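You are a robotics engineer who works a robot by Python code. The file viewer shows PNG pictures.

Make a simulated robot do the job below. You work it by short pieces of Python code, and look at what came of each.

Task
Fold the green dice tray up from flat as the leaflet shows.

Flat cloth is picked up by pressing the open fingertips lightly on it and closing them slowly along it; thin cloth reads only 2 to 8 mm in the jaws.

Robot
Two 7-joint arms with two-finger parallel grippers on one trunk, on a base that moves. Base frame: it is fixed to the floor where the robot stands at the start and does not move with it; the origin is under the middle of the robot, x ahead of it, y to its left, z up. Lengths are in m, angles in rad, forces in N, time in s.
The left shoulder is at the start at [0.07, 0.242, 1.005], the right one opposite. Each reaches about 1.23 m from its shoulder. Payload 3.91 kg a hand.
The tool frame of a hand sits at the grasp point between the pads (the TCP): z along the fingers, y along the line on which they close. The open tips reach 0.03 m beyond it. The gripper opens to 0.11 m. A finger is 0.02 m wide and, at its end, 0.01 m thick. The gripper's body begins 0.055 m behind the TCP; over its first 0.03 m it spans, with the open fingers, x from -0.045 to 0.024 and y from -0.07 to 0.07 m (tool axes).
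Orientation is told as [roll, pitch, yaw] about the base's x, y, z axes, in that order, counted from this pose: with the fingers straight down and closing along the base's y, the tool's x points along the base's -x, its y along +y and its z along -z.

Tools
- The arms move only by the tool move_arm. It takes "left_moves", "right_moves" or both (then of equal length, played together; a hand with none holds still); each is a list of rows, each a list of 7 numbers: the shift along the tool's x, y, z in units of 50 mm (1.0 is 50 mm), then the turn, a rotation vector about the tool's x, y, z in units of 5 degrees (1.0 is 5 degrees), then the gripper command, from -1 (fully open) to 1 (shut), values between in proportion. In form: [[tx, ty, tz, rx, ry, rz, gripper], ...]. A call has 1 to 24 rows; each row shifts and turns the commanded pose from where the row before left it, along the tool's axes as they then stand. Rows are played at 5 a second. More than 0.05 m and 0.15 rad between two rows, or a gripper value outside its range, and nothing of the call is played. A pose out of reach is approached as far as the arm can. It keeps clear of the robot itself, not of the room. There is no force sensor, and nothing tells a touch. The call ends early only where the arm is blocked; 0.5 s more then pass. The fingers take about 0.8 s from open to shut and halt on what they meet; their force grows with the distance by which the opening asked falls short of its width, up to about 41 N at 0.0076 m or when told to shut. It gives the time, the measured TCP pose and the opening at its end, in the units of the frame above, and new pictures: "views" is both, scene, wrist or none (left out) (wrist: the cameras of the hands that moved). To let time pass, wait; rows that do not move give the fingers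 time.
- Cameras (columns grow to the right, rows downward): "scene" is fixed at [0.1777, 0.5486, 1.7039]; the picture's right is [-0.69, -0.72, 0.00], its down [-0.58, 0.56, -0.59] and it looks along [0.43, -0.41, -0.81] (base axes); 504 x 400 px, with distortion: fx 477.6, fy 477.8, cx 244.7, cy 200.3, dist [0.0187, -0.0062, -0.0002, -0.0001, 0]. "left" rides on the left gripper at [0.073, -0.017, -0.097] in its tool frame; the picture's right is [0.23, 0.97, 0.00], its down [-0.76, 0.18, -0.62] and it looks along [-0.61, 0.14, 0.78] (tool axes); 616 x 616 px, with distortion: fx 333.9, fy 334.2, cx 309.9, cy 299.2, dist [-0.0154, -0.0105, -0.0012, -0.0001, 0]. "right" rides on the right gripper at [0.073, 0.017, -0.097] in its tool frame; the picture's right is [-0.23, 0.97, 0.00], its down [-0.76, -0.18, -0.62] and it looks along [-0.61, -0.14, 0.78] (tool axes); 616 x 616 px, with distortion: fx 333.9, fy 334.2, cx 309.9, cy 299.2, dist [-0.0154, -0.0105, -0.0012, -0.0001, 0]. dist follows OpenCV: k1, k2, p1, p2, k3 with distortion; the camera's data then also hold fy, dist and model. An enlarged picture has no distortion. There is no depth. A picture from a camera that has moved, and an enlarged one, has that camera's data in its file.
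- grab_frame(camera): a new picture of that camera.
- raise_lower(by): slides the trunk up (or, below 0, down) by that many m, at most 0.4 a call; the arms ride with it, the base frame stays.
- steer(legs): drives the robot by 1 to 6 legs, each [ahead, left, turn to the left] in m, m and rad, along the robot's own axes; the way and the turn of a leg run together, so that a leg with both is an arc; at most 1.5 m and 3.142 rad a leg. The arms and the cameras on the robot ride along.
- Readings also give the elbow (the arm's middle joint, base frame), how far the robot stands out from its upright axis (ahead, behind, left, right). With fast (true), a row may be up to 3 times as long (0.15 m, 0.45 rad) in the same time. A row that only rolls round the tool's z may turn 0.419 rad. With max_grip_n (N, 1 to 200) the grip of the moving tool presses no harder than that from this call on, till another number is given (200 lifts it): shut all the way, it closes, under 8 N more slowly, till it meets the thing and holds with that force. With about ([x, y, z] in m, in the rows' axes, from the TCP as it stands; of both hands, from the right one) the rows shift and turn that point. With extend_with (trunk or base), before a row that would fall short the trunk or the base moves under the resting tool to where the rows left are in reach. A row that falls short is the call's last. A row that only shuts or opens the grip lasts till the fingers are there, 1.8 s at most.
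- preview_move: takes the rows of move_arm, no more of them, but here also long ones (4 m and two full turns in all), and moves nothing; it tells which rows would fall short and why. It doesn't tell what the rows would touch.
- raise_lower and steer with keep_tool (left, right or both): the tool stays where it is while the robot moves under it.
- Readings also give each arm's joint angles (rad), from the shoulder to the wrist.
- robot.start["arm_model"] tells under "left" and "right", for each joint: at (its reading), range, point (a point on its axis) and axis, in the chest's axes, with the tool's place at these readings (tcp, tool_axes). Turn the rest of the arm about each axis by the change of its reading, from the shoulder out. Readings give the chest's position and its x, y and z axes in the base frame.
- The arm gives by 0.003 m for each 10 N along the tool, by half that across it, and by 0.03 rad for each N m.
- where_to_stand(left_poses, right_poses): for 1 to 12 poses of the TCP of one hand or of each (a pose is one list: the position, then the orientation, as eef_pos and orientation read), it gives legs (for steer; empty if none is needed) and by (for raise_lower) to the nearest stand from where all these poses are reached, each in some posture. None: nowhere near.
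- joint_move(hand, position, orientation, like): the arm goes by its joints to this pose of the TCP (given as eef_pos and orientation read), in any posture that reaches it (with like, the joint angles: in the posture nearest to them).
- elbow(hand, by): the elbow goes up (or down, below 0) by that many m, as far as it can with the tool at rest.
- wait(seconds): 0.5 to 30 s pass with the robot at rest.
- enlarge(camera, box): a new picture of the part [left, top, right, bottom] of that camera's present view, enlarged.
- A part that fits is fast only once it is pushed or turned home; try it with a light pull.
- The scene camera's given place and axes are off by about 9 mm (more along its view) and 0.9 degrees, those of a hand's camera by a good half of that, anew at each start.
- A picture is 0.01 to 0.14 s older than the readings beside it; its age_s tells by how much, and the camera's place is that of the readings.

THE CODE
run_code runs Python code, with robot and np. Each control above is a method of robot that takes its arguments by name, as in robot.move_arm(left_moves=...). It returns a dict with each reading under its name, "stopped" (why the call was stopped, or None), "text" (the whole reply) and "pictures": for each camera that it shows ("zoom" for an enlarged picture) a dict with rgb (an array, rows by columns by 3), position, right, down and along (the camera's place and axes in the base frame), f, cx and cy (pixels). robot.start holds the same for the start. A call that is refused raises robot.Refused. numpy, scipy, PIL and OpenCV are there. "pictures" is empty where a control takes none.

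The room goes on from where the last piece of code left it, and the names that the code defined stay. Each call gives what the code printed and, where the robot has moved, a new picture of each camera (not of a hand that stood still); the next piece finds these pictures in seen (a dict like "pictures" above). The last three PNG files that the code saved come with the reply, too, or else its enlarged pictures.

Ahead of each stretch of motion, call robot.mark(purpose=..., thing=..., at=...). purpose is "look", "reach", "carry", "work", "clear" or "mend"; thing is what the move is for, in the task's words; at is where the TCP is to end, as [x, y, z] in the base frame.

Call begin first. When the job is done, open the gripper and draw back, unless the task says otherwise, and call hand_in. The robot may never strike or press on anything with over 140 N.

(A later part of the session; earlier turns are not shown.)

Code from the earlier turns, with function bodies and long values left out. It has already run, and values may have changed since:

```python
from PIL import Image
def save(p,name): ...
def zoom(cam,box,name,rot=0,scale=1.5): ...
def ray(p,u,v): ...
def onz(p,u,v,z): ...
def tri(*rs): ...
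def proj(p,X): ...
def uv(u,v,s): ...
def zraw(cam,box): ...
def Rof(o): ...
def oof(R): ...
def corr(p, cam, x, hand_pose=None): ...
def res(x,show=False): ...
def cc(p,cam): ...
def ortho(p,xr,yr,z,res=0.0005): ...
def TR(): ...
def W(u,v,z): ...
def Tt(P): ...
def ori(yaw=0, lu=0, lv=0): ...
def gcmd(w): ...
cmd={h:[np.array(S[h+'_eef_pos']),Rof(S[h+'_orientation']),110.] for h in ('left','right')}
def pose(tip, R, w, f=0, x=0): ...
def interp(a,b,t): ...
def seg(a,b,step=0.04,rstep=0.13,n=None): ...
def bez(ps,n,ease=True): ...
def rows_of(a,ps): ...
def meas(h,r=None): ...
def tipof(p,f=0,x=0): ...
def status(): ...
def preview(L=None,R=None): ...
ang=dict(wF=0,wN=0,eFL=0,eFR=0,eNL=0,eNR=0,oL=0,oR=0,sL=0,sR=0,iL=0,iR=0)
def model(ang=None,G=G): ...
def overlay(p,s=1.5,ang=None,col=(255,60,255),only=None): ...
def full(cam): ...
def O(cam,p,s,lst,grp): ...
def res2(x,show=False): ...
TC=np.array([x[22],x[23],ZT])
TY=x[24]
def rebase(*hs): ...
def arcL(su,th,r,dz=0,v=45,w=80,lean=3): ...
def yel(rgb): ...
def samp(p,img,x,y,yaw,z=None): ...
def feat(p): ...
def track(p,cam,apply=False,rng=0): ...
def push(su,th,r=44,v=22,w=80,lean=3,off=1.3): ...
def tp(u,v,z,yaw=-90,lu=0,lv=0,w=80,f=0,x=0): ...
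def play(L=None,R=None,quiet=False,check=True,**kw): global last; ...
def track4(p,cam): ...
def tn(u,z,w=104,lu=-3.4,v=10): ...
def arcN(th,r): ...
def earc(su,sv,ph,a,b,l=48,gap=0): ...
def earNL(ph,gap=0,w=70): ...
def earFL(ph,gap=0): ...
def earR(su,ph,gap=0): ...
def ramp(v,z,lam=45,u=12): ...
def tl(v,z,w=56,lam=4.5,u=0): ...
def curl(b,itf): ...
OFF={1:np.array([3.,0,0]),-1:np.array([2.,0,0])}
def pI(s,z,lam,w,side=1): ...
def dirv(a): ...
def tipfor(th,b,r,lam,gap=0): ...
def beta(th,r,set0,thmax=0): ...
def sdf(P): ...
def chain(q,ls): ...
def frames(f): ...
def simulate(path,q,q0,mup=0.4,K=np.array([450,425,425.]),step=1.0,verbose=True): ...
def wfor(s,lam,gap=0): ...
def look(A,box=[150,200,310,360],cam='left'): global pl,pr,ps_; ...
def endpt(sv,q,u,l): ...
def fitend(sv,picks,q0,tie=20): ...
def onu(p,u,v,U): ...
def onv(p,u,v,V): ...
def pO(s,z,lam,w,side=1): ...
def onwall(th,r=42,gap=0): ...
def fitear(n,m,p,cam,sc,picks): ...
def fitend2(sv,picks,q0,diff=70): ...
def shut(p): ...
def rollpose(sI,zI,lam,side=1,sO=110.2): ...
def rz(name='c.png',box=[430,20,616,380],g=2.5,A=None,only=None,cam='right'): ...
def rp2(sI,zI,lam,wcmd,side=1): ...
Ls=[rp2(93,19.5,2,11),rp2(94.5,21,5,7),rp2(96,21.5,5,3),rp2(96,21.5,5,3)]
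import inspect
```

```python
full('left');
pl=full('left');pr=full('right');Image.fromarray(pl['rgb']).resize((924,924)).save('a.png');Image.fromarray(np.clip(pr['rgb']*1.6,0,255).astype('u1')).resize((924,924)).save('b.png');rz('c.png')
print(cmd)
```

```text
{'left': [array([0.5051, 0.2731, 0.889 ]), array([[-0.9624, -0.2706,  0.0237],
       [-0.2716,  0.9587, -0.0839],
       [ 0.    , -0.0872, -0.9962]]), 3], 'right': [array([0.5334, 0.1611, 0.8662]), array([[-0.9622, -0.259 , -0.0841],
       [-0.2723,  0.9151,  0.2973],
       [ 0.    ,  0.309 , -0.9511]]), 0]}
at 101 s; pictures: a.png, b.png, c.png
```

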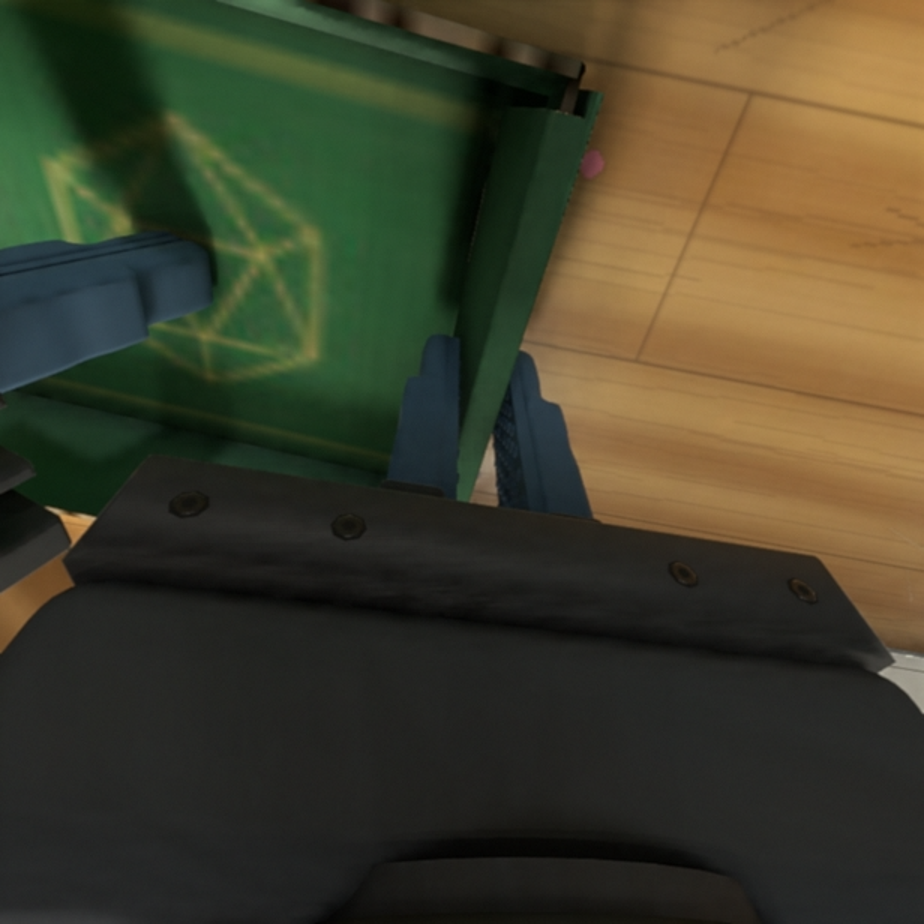

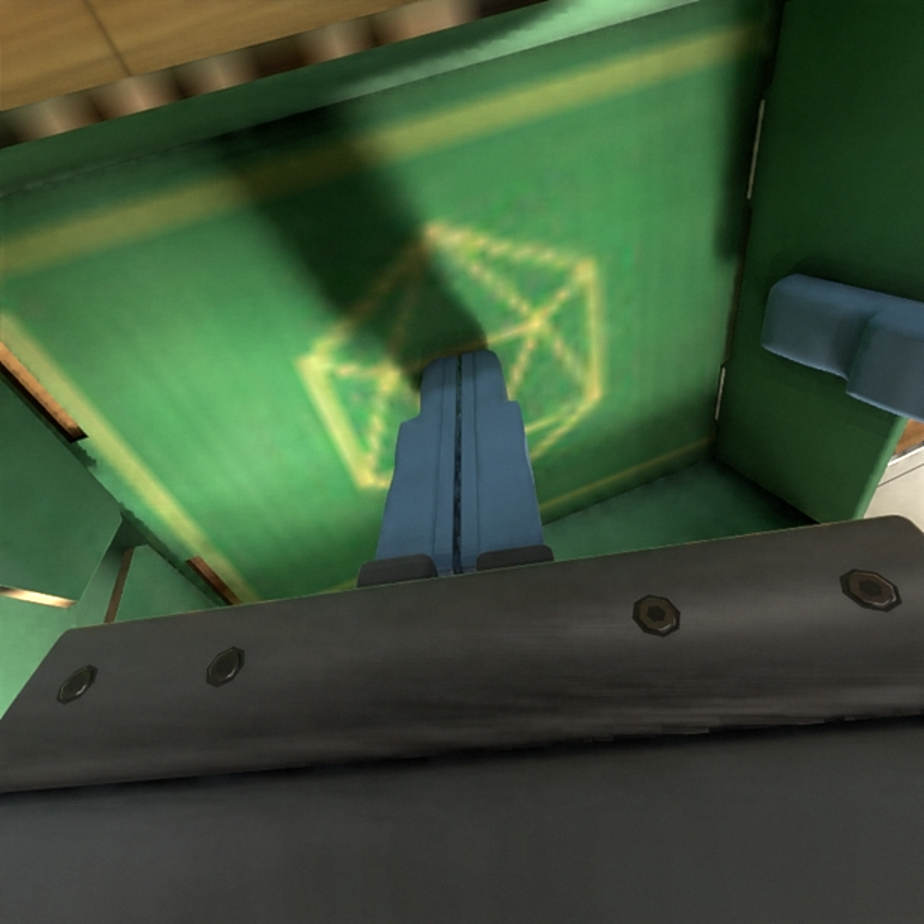

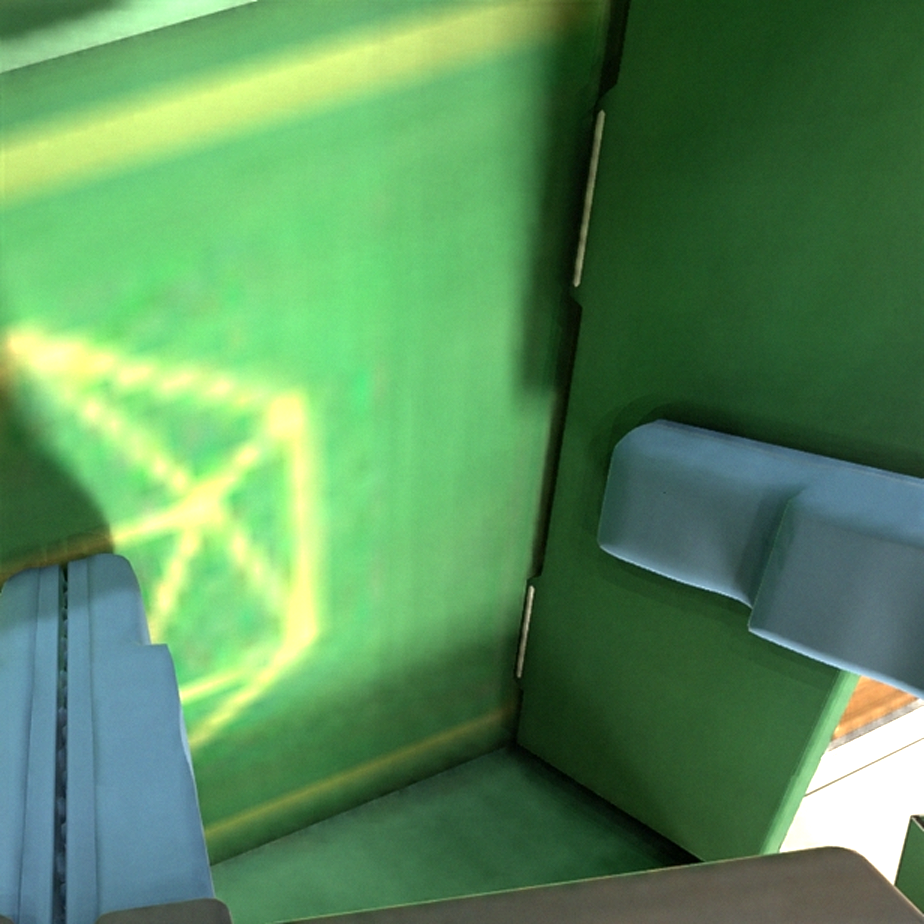

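```python
robot.mark(purpose='work',thing='left inner flap of the dice tray',at=list(map(float,pI(88.5,9,-1.5,23)[0])))
L=[pI(93,21.5,3,17),pI(90.5,21,0.5,21.5),pI(89.5,18,-1,22.5),pI(88.5,13,-1.5,23),pI(88.5,9,-1.5,23)]
play(L=L)
rz('c.png');pl=full('left');Image.fromarray(pl['rgb']).resize((924,924)).save('a.png')
```

```text
left tip [ 2.3 98.1  9. ] err(mm,tray) [-0.9  1.4  1.5] rot err [-0.06 -0.52  0.68] w 22.8 q [ 1.59  1.01 -1.49  2.09  1.6  -1.67  1.36]
right tip [-0.8 -3.8  3.6] err(mm,tray) [-0.6  0.2  6. ] rot err [-0.35 -0.29  0.07] w 0.1 q [ 1.55  0.33 -1.48  1.76 -1.46  1.38 -2.  ]
at 103 s; pictures: scene, left, c.png, a.png
```

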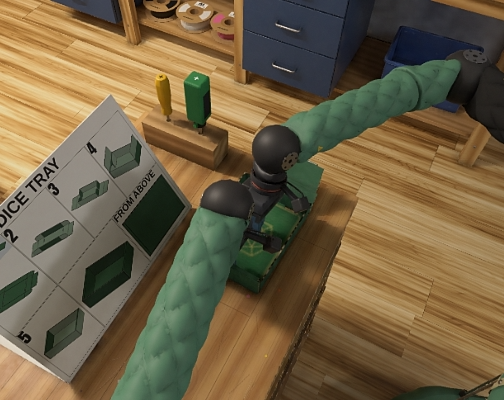

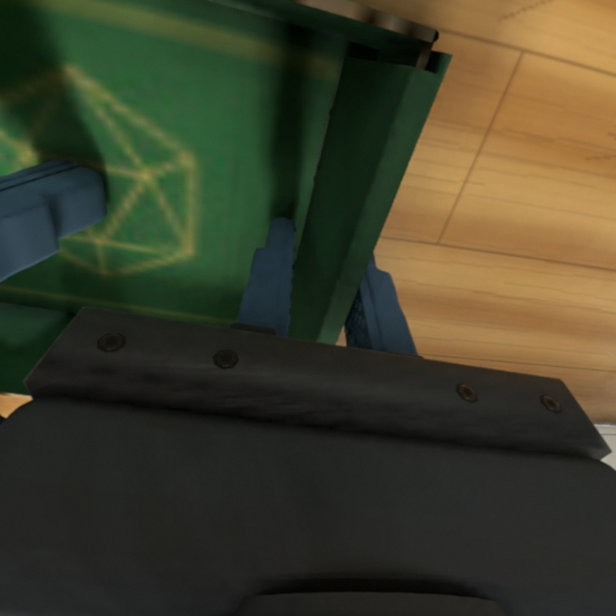

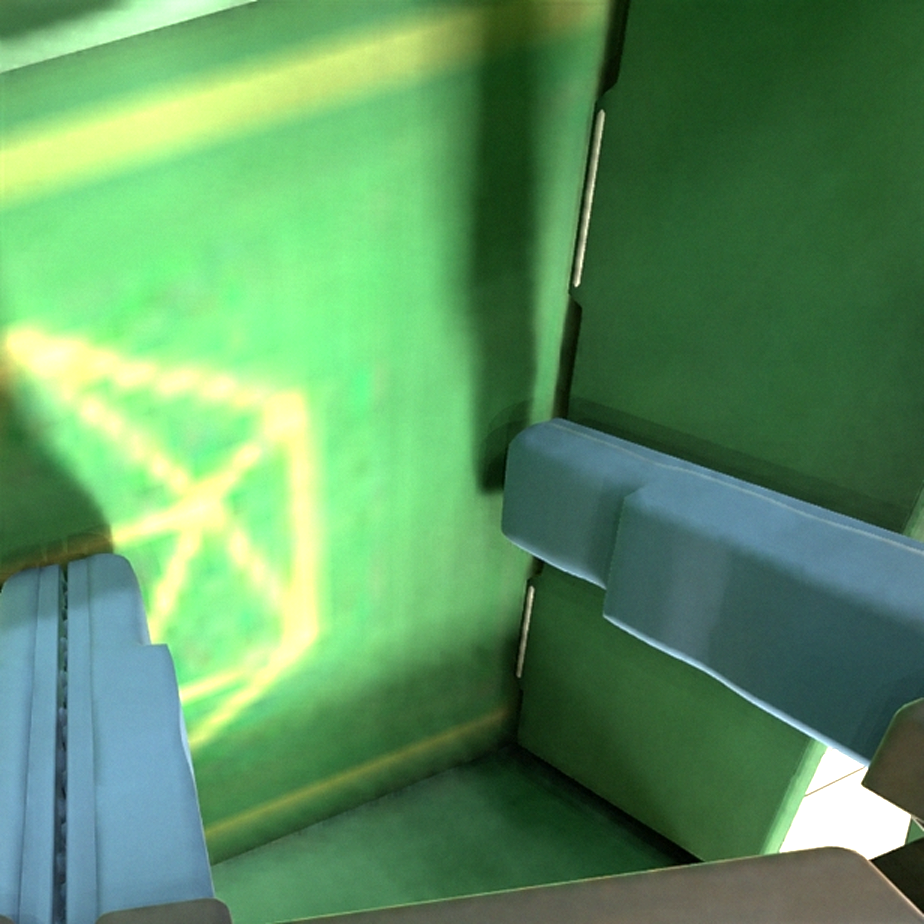

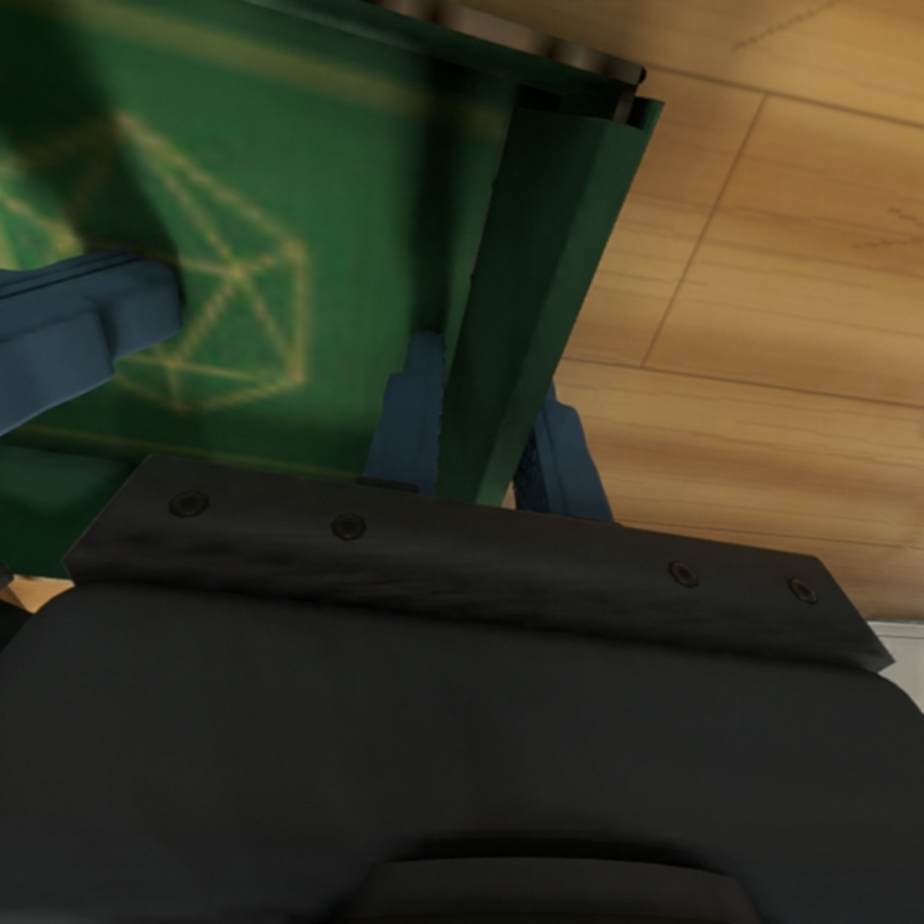

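```python
def pC(sc,z,lam,w,side=1):
    o=OFF[side];return tp(o[0],side*(sc+o[1]),z+o[2],yaw=0,lv=side*lam,w=w)
robot.mark(purpose='work',thing='left inner flap of the dice tray',at=list(map(float,pC(105,9.5,1,2)[0])))
L=[pC(101.5,9,-1.5,17),pC(102.7,9,-1.5,10),pC(103.7,9.2,-0.5,3),pC(104.5,9.5,0.5,2),pC(105.2,9.7,1.5,2)]
play(L=L)
rz('c.png');pl=full('left');Image.fromarray(pl['rgb']).resize((924,924)).save('a.png')
```

```text
left tip [  2.3 100.9   8.2] err(mm,tray) [-0.9 -1.5  0.3] rot err [ 0.93 -0.4   0.4 ] w 8.7 q [ 1.58  1.03 -1.48  2.09  1.61 -1.64  1.34]
right tip [-0.5 -4.9  4.2] err(mm,tray) [-0.3 -0.9  6.6] rot err [-0.35 -0.17  0.18] w 0.1 q [ 1.54  0.33 -1.48  1.76 -1.46  1.38 -2.  ]
at 104 s; pictures: scene, left, c.png, a.png
```

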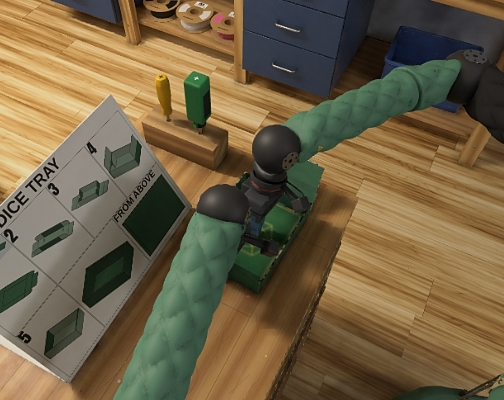

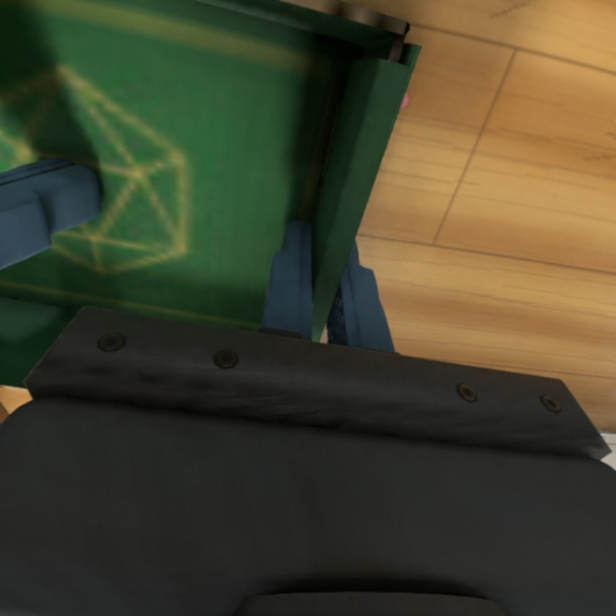

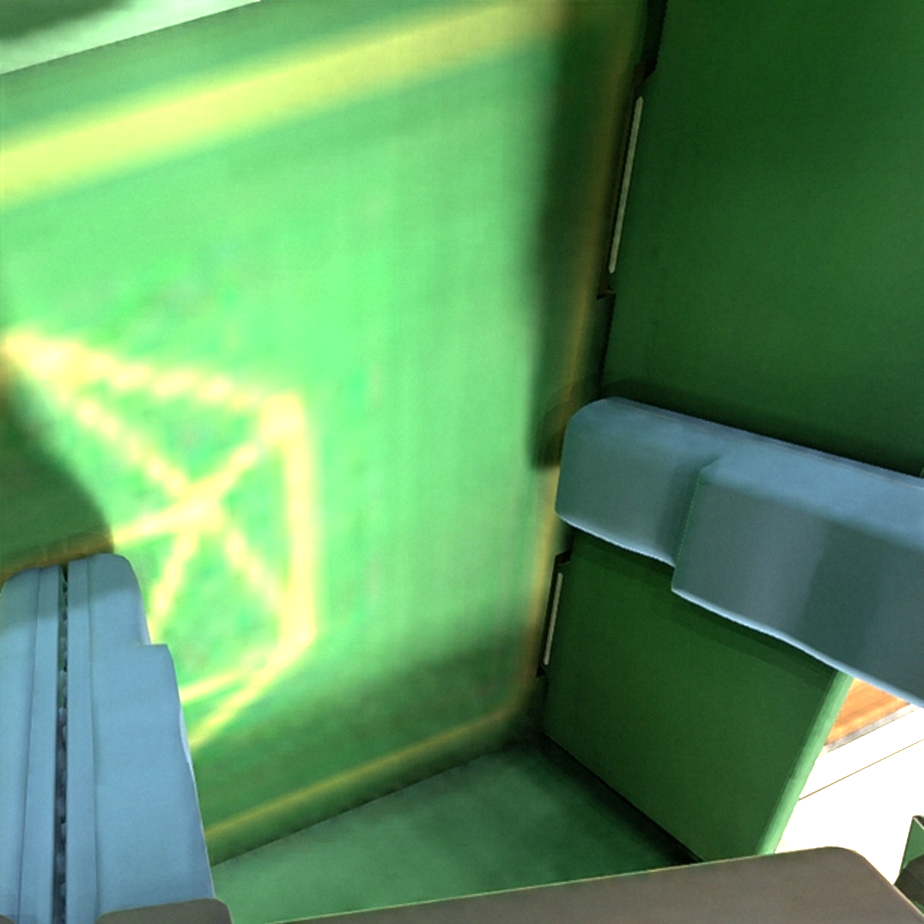

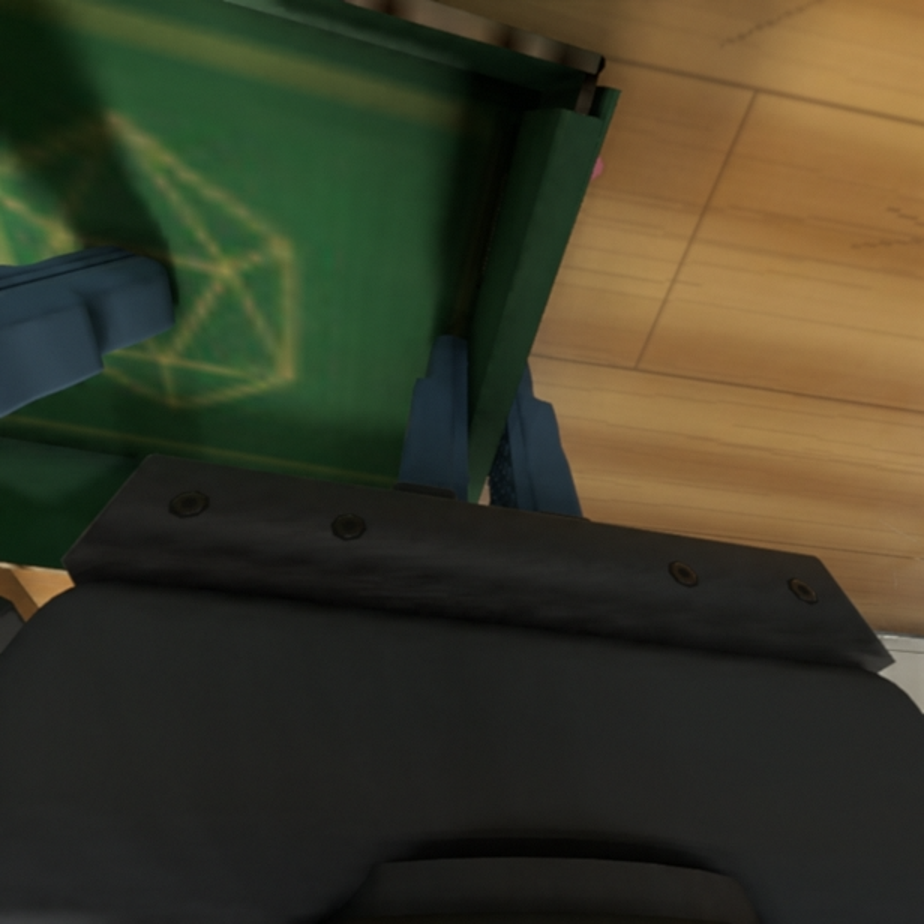

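```python
rz('a.png',box=[520,30,590,160],g=4);rz('b.png',box=[500,220,570,310],g=3.5)
p=rz('c.png',box=[380,30,440,130],g=3,cam='left')
```

```text
at 104 s; pictures: a.png, b.png, c.png
```

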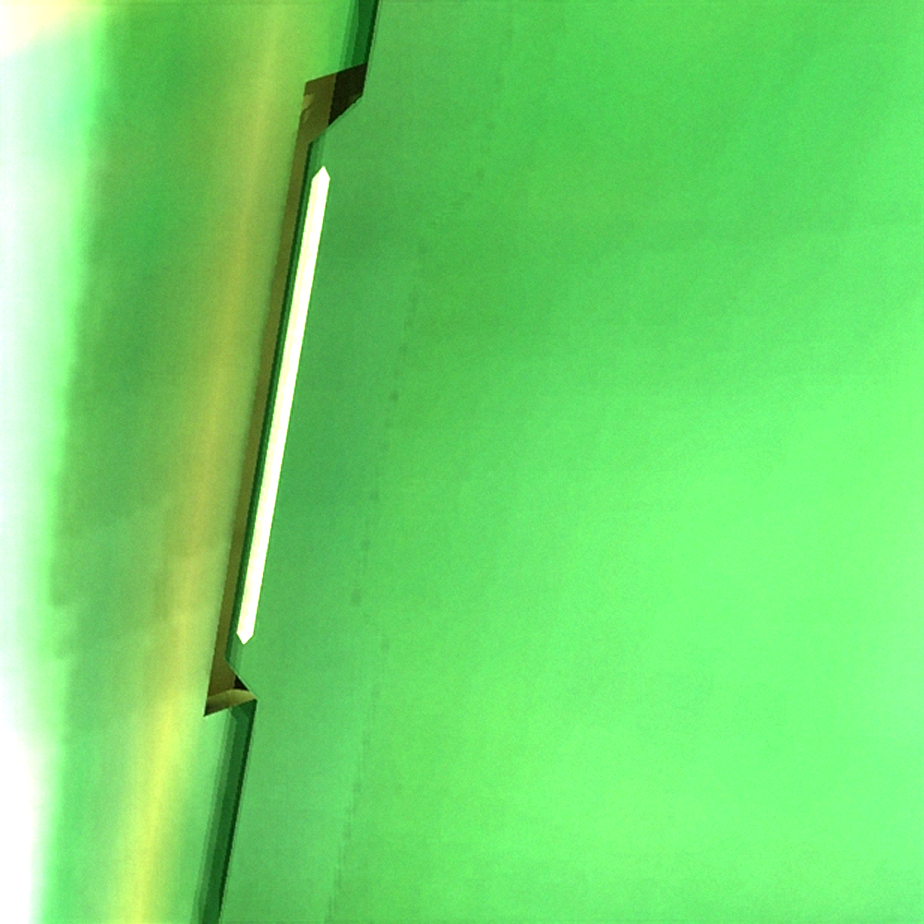

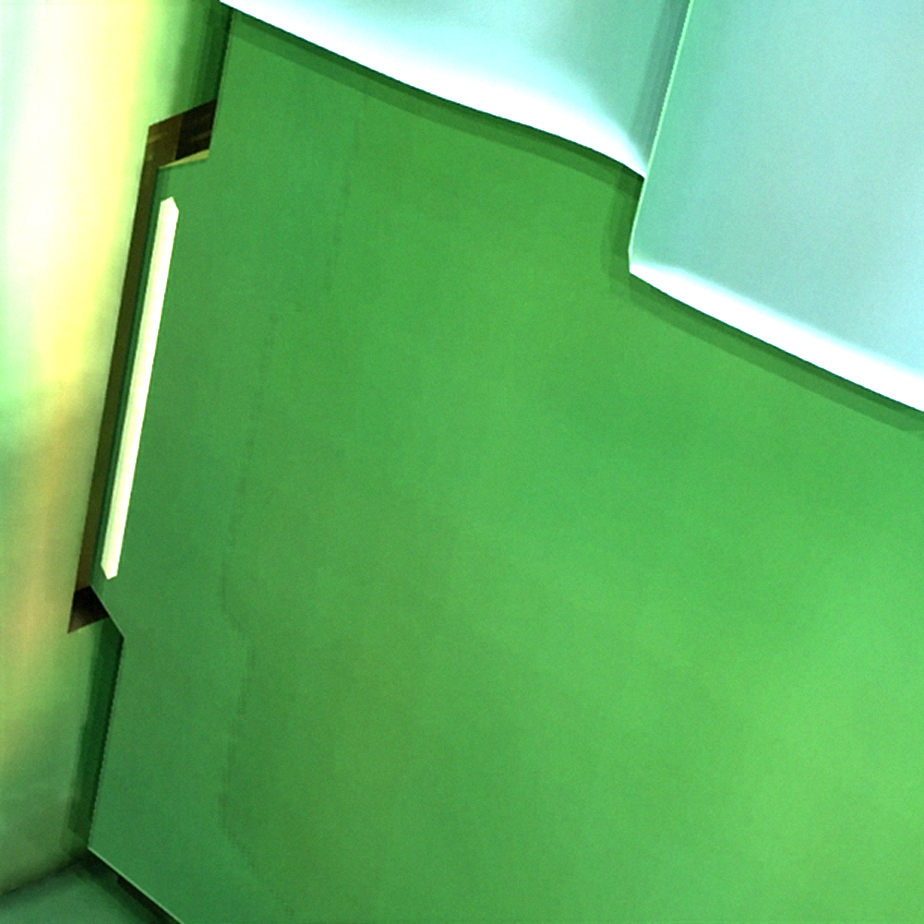

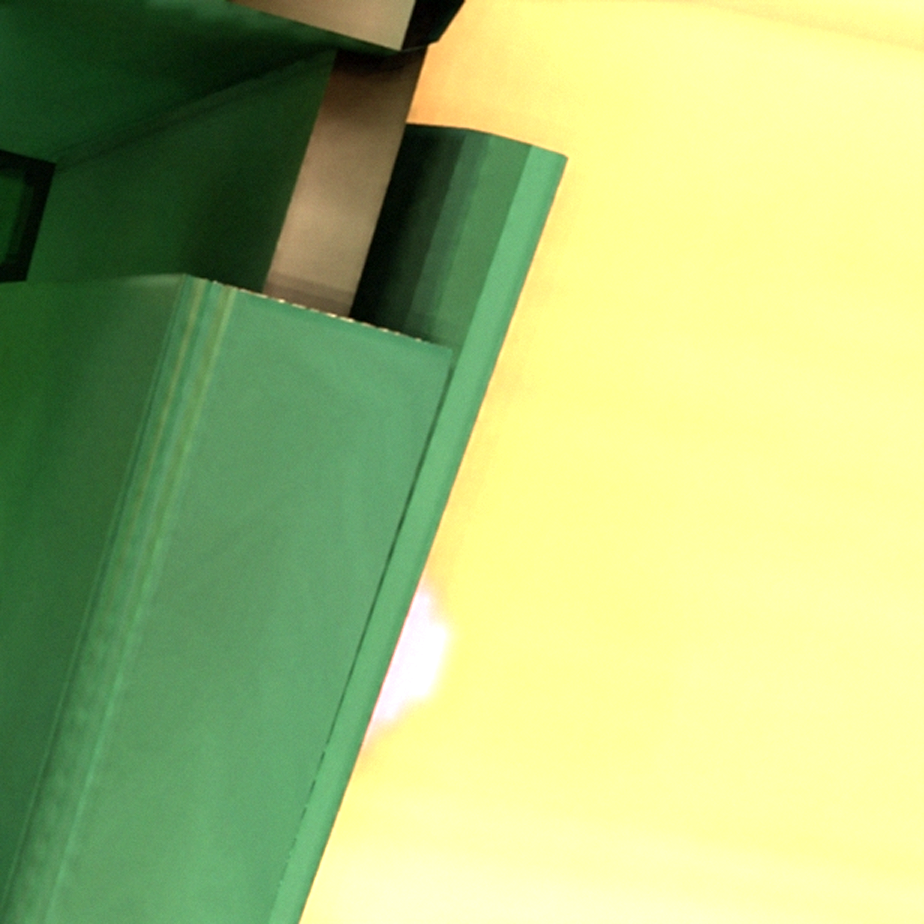

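```python
robot.mark(purpose='work',thing='left inner flap of the dice tray',at=list(map(float,pC(104,6,-1,7.5)[0])))
L=[pC(104.6,8.5,0.5,7.5),pC(104.2,7,-0.5,7.5),pC(104,6,-1,7.5)]
play(L=L)
rz('a.png',box=[520,30,590,160],g=4);rz('b.png',box=[500,220,570,310],g=3.5);rz('c.png')
```

```text
left tip [  2.4 101.3   8.1] err(mm,tray) [-0.9  0.6  3.9] rot err [-0.08 -0.52  0.11] w 8.8 q [ 1.58  1.02 -1.48  2.09  1.61 -1.66  1.35]
right tip [-0.5 -4.7  4.2] err(mm,tray) [-0.3 -0.6  6.6] rot err [-0.47 -0.17  0.01] w 0.2 q [ 1.54  0.33 -1.48  1.76 -1.46  1.38 -2.  ]
at 104 s; pictures: scene, a.png, b.png, c.png
```

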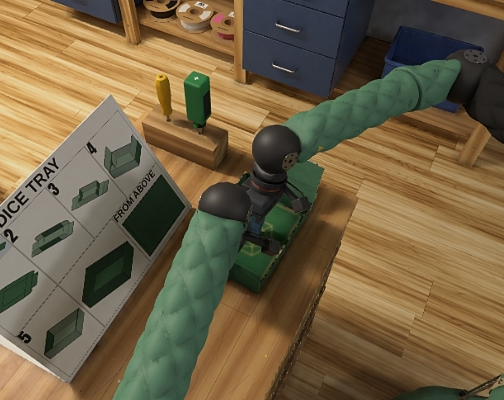

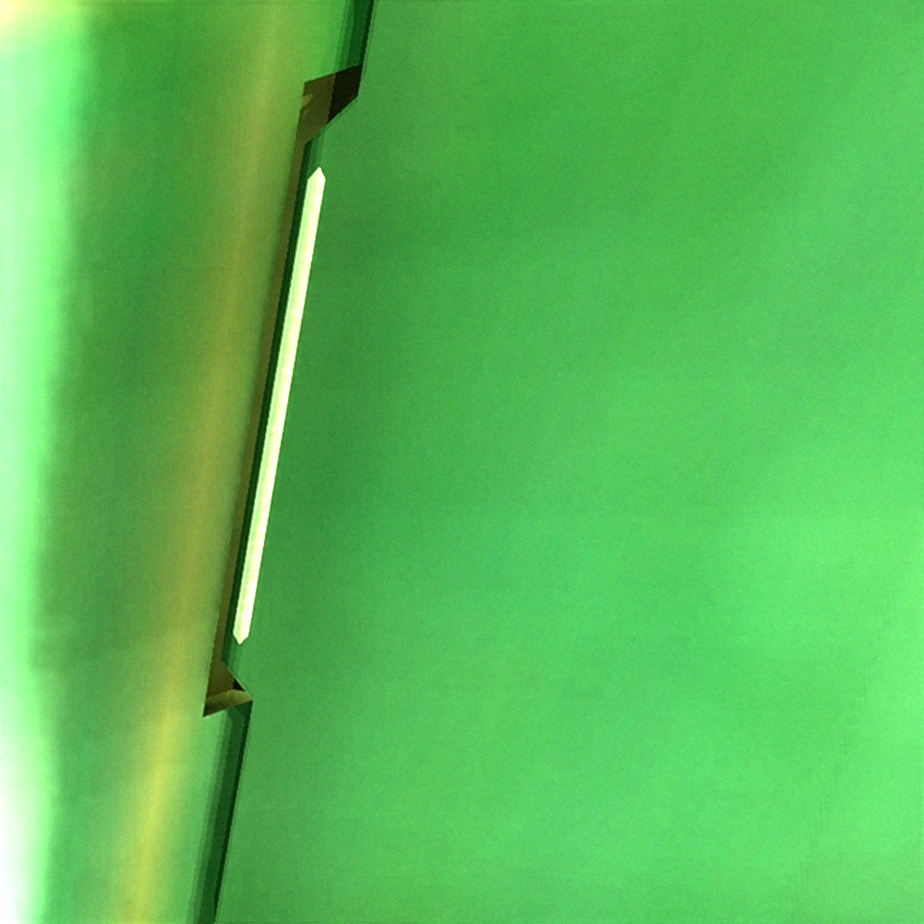

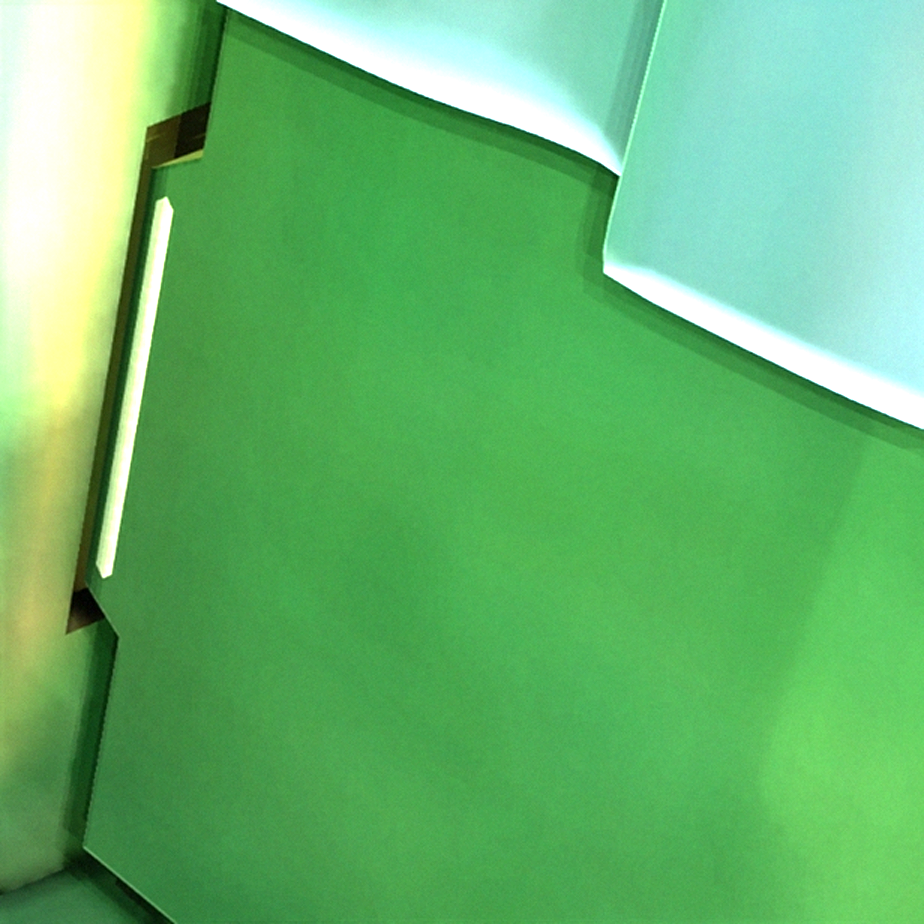

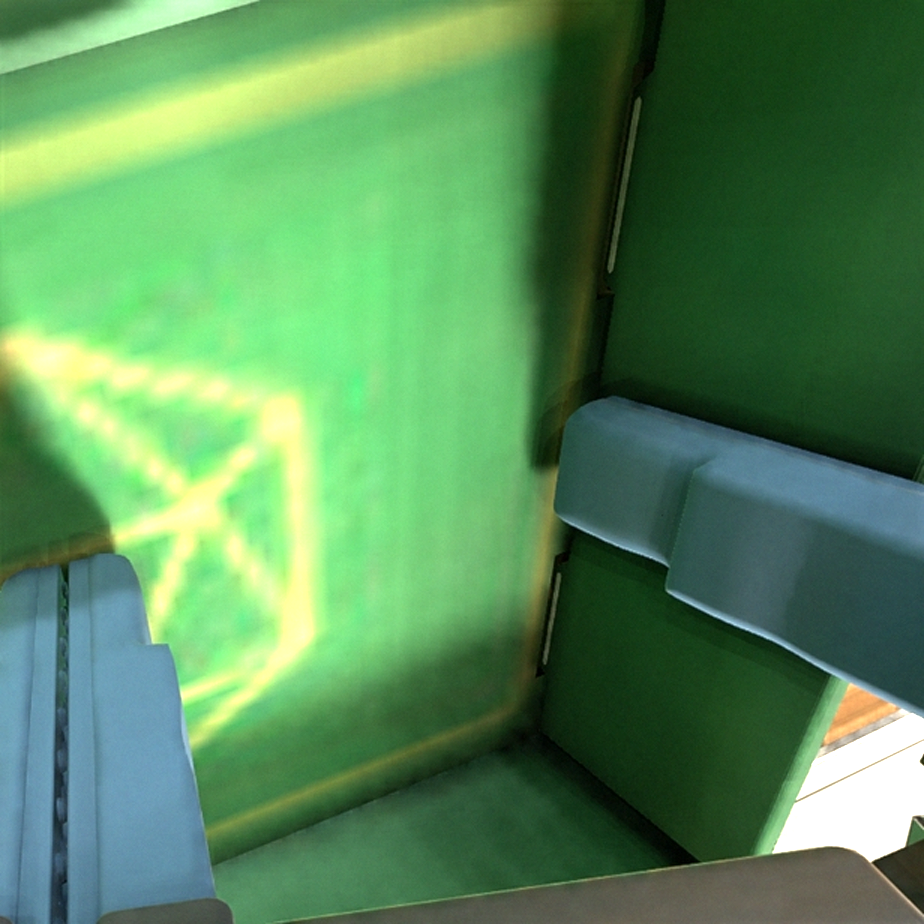

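```python
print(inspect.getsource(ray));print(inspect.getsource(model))
pa=cc(zraw('right',[520,30,590,160]),'right');pb=cc(zraw('right',[500,220,570,310]),'right')
print(pa['rgb'].shape,Tt(pa['position']))
def onz(p,px,z,s=1.5):
    d=ray(p,((px[0]+.5)/s-.5,(px[1]+.5)/s-.5))
    d=d[1] if isinstance(d,tuple) else d
    o=p['position'];t=(0.84+z/1000-o[2])/d[2];return Tt(o+t*d)
for n,p,px in [('slot far corner',pa,(304,82)),('slot near corner',pa,(203,716)),('tab root far',pa,(358,96)),('tab root near',pa,(253,700)),('tab tip far',pa,(304,143)),('tab tip near',pa,(222,660)),('bead far',pa,(319,168)),('bead near',pa,(240,643)),
  ('slot far corner',pb,(147,127)),('slot near corner',pb,(65,633)),('tab root far',pb,(203,158)),('tab root near',pb,(118,636)),('tab tip far',pb,(153,168)),('tab tip near',pb,(85,583)),('bead far',pb,(164,197)),('bead near',pb,(107,577)),('flap corner',pb,(83,847))]:
    print(n,onz(p,px,3).round(1),onz(p,px,6).round(1))
```

```text
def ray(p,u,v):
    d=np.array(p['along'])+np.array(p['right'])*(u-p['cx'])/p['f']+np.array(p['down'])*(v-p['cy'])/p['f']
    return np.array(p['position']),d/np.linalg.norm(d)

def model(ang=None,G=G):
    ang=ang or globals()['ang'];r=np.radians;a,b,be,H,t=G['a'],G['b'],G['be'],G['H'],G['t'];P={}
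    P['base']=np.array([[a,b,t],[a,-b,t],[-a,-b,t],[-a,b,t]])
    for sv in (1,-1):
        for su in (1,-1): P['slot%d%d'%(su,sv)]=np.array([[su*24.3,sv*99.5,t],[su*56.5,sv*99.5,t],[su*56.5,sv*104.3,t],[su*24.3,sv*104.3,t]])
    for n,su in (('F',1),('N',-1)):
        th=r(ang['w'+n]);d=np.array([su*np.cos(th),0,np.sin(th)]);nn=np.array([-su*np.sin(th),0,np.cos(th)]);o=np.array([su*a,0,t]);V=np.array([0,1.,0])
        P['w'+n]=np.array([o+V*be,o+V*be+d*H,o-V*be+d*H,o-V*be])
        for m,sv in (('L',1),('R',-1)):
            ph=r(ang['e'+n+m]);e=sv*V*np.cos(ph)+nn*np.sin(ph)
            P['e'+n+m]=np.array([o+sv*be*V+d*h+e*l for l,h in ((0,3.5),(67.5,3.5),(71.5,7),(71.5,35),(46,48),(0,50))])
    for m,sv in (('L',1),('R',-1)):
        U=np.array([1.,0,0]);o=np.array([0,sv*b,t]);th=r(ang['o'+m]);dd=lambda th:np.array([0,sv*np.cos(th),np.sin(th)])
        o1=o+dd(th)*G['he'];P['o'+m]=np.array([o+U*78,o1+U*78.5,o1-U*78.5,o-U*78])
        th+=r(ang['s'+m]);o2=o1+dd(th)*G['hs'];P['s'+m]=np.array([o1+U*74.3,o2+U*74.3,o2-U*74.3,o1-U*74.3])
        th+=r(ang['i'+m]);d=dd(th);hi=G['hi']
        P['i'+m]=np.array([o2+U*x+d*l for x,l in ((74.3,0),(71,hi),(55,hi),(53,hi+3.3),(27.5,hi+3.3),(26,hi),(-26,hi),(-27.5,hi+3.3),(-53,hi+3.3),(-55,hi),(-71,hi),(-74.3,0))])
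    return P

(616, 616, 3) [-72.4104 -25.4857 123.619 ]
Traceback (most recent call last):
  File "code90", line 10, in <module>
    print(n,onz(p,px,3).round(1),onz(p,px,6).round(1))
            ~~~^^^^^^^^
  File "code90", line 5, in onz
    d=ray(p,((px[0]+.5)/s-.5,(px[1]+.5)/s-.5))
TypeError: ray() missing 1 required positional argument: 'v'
at 104 s; pictures: 358_zoom.png, 359_zoom.png
```

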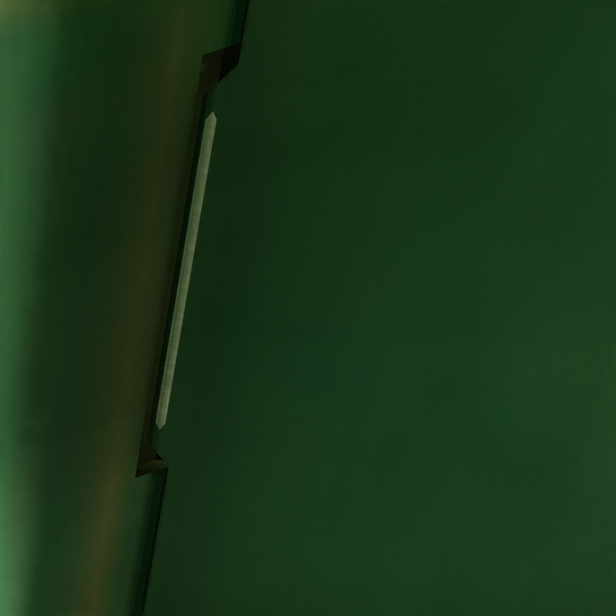

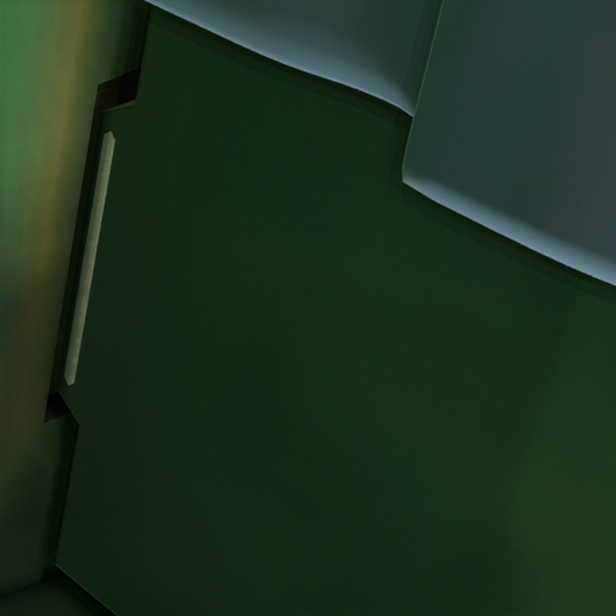

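```python
def onz(p,px,z,s=1.5):
    o,d=ray(p,(px[0]+.5)/s-.5,(px[1]+.5)/s-.5);t=(0.84+z/1000-o[2])/d[2];return Tt(o+t*d)
for n,p,px in [('slot far corner',pa,(304,82)),('slot near corner',pa,(203,716)),('tab root far',pa,(358,96)),('tab root near',pa,(253,700)),('tab tip far',pa,(304,143)),('tab tip near',pa,(222,660)),('bead far',pa,(319,168)),('bead near',pa,(240,643)),
  ('slot far corner',pb,(147,127)),('slot near corner',pb,(65,633)),('tab root far',pb,(203,158)),('tab root near',pb,(118,636)),('tab tip far',pb,(153,168)),('tab tip near',pb,(85,583)),('bead far',pb,(164,197)),('bead near',pb,(107,577)),('flap corner',pb,(83,847))]:
    print(n,onz(p,px,3).round(1),onz(p,px,6).round(1))
rz('a.png',box=[330,20,430,140],g=3.5,cam='left');rz('b.png',box=[280,200,400,350],g=3.5,cam='left')
```

```text
slot far corner [-55.4  96.8   3. ] [-55.8  93.7   6. ]
slot near corner [-23.6  96.9   3. ] [-24.8  93.9   6. ]
tab root far [-54.  100.5   3. ] [-54.4  97.4   6. ]
tab root near [-23.5 100.6   3. ] [-24.7  97.5   6. ]
tab tip far [-52.5  97.4   3. ] [-53.   94.4   6. ]
tab tip near [-26.6  97.7   3. ] [-27.7  94.6   6. ]
bead far [-51.2  98.7   3. ] [-51.7  95.6   6. ]
bead near [-27.2  98.8   3. ] [-28.4  95.7   6. ]
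slot far corner [25.3 97.1  3. ] [22.8 94.   6. ]
slot near corner [56.9 97.1  3. ] [53.7 94.1  6. ]
tab root far [ 28.4 100.9   3. ] [25.9 97.7  6. ]
tab root near [ 58.7 100.8   3. ] [55.4 97.7  6. ]
tab tip far [27.9 97.8  3. ] [25.4 94.8  6. ]
tab tip near [53.8 97.9  3. ] [50.7 94.8  6. ]
bead far [29.9 98.8  3. ] [27.4 95.7  6. ]
bead near [54.  99.3  3. ] [50.8 96.2  6. ]
flap corner [ 74.3 101.    3. ] [70.7 97.8  6. ]
at 104 s; pictures: a.png, b.png
```

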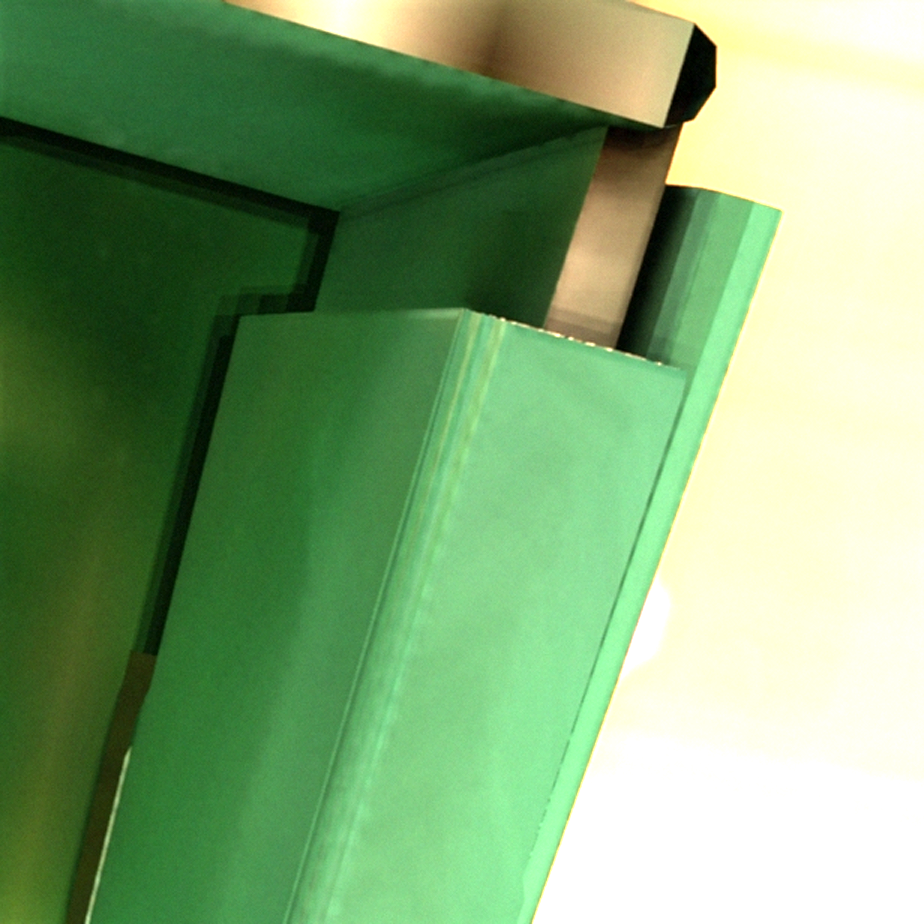

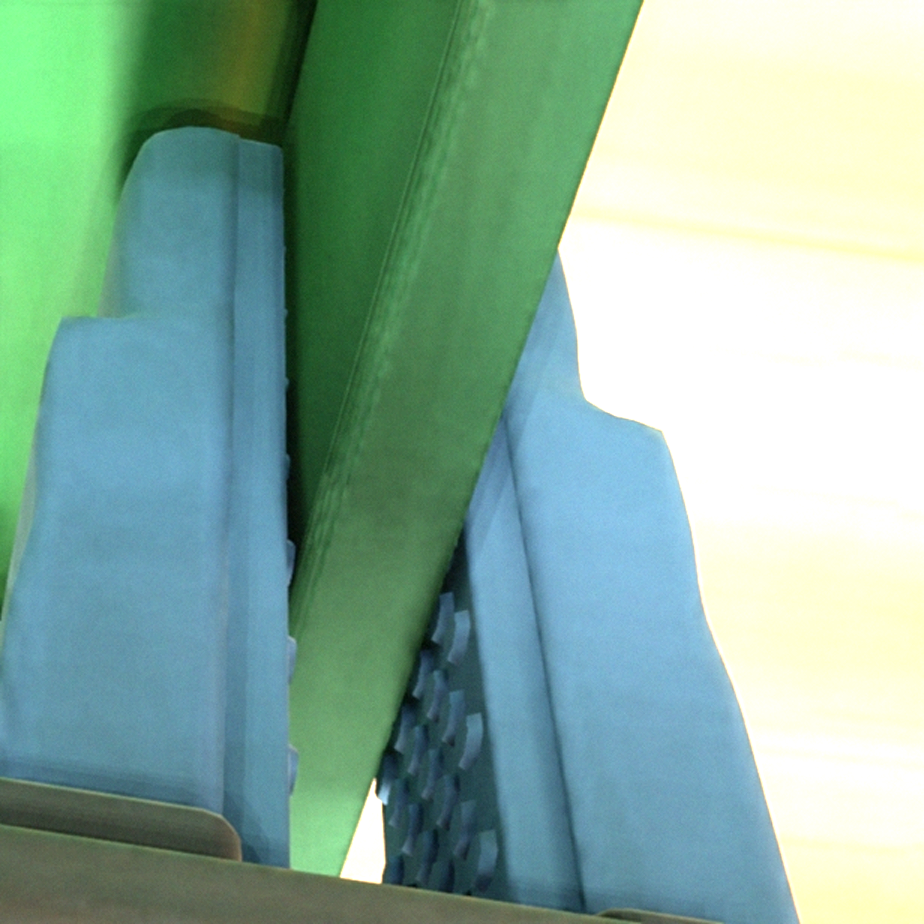

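```python
robot.mark(purpose='work',thing='left inner flap of the dice tray',at=list(map(float,pC(104,6,-1,11)[0])))
play(L=[pC(104,6,-1,11)])
rz('a.png',box=[520,30,590,160],g=4);rz('b.png',box=[500,220,570,310],g=3.5);rz('c.png',box=[330,20,430,140],g=3.5,cam='left')
```

```text
left tip [  0.3 100.5   5.3] err(mm,tray) [-3.  -0.2  1.1] rot err [-0.14 -0.57  0.11] w 10.9 q [ 1.58  1.02 -1.48  2.09  1.6  -1.66  1.35]
right tip [-0.5 -4.8  4.2] err(mm,tray) [-0.3 -0.7  6.6] rot err [-0.47 -0.06  0.01] w 0.1 q [ 1.55  0.33 -1.48  1.76 -1.46  1.38 -2.  ]
at 105 s; pictures: scene, left, a.png, b.png, c.png
```

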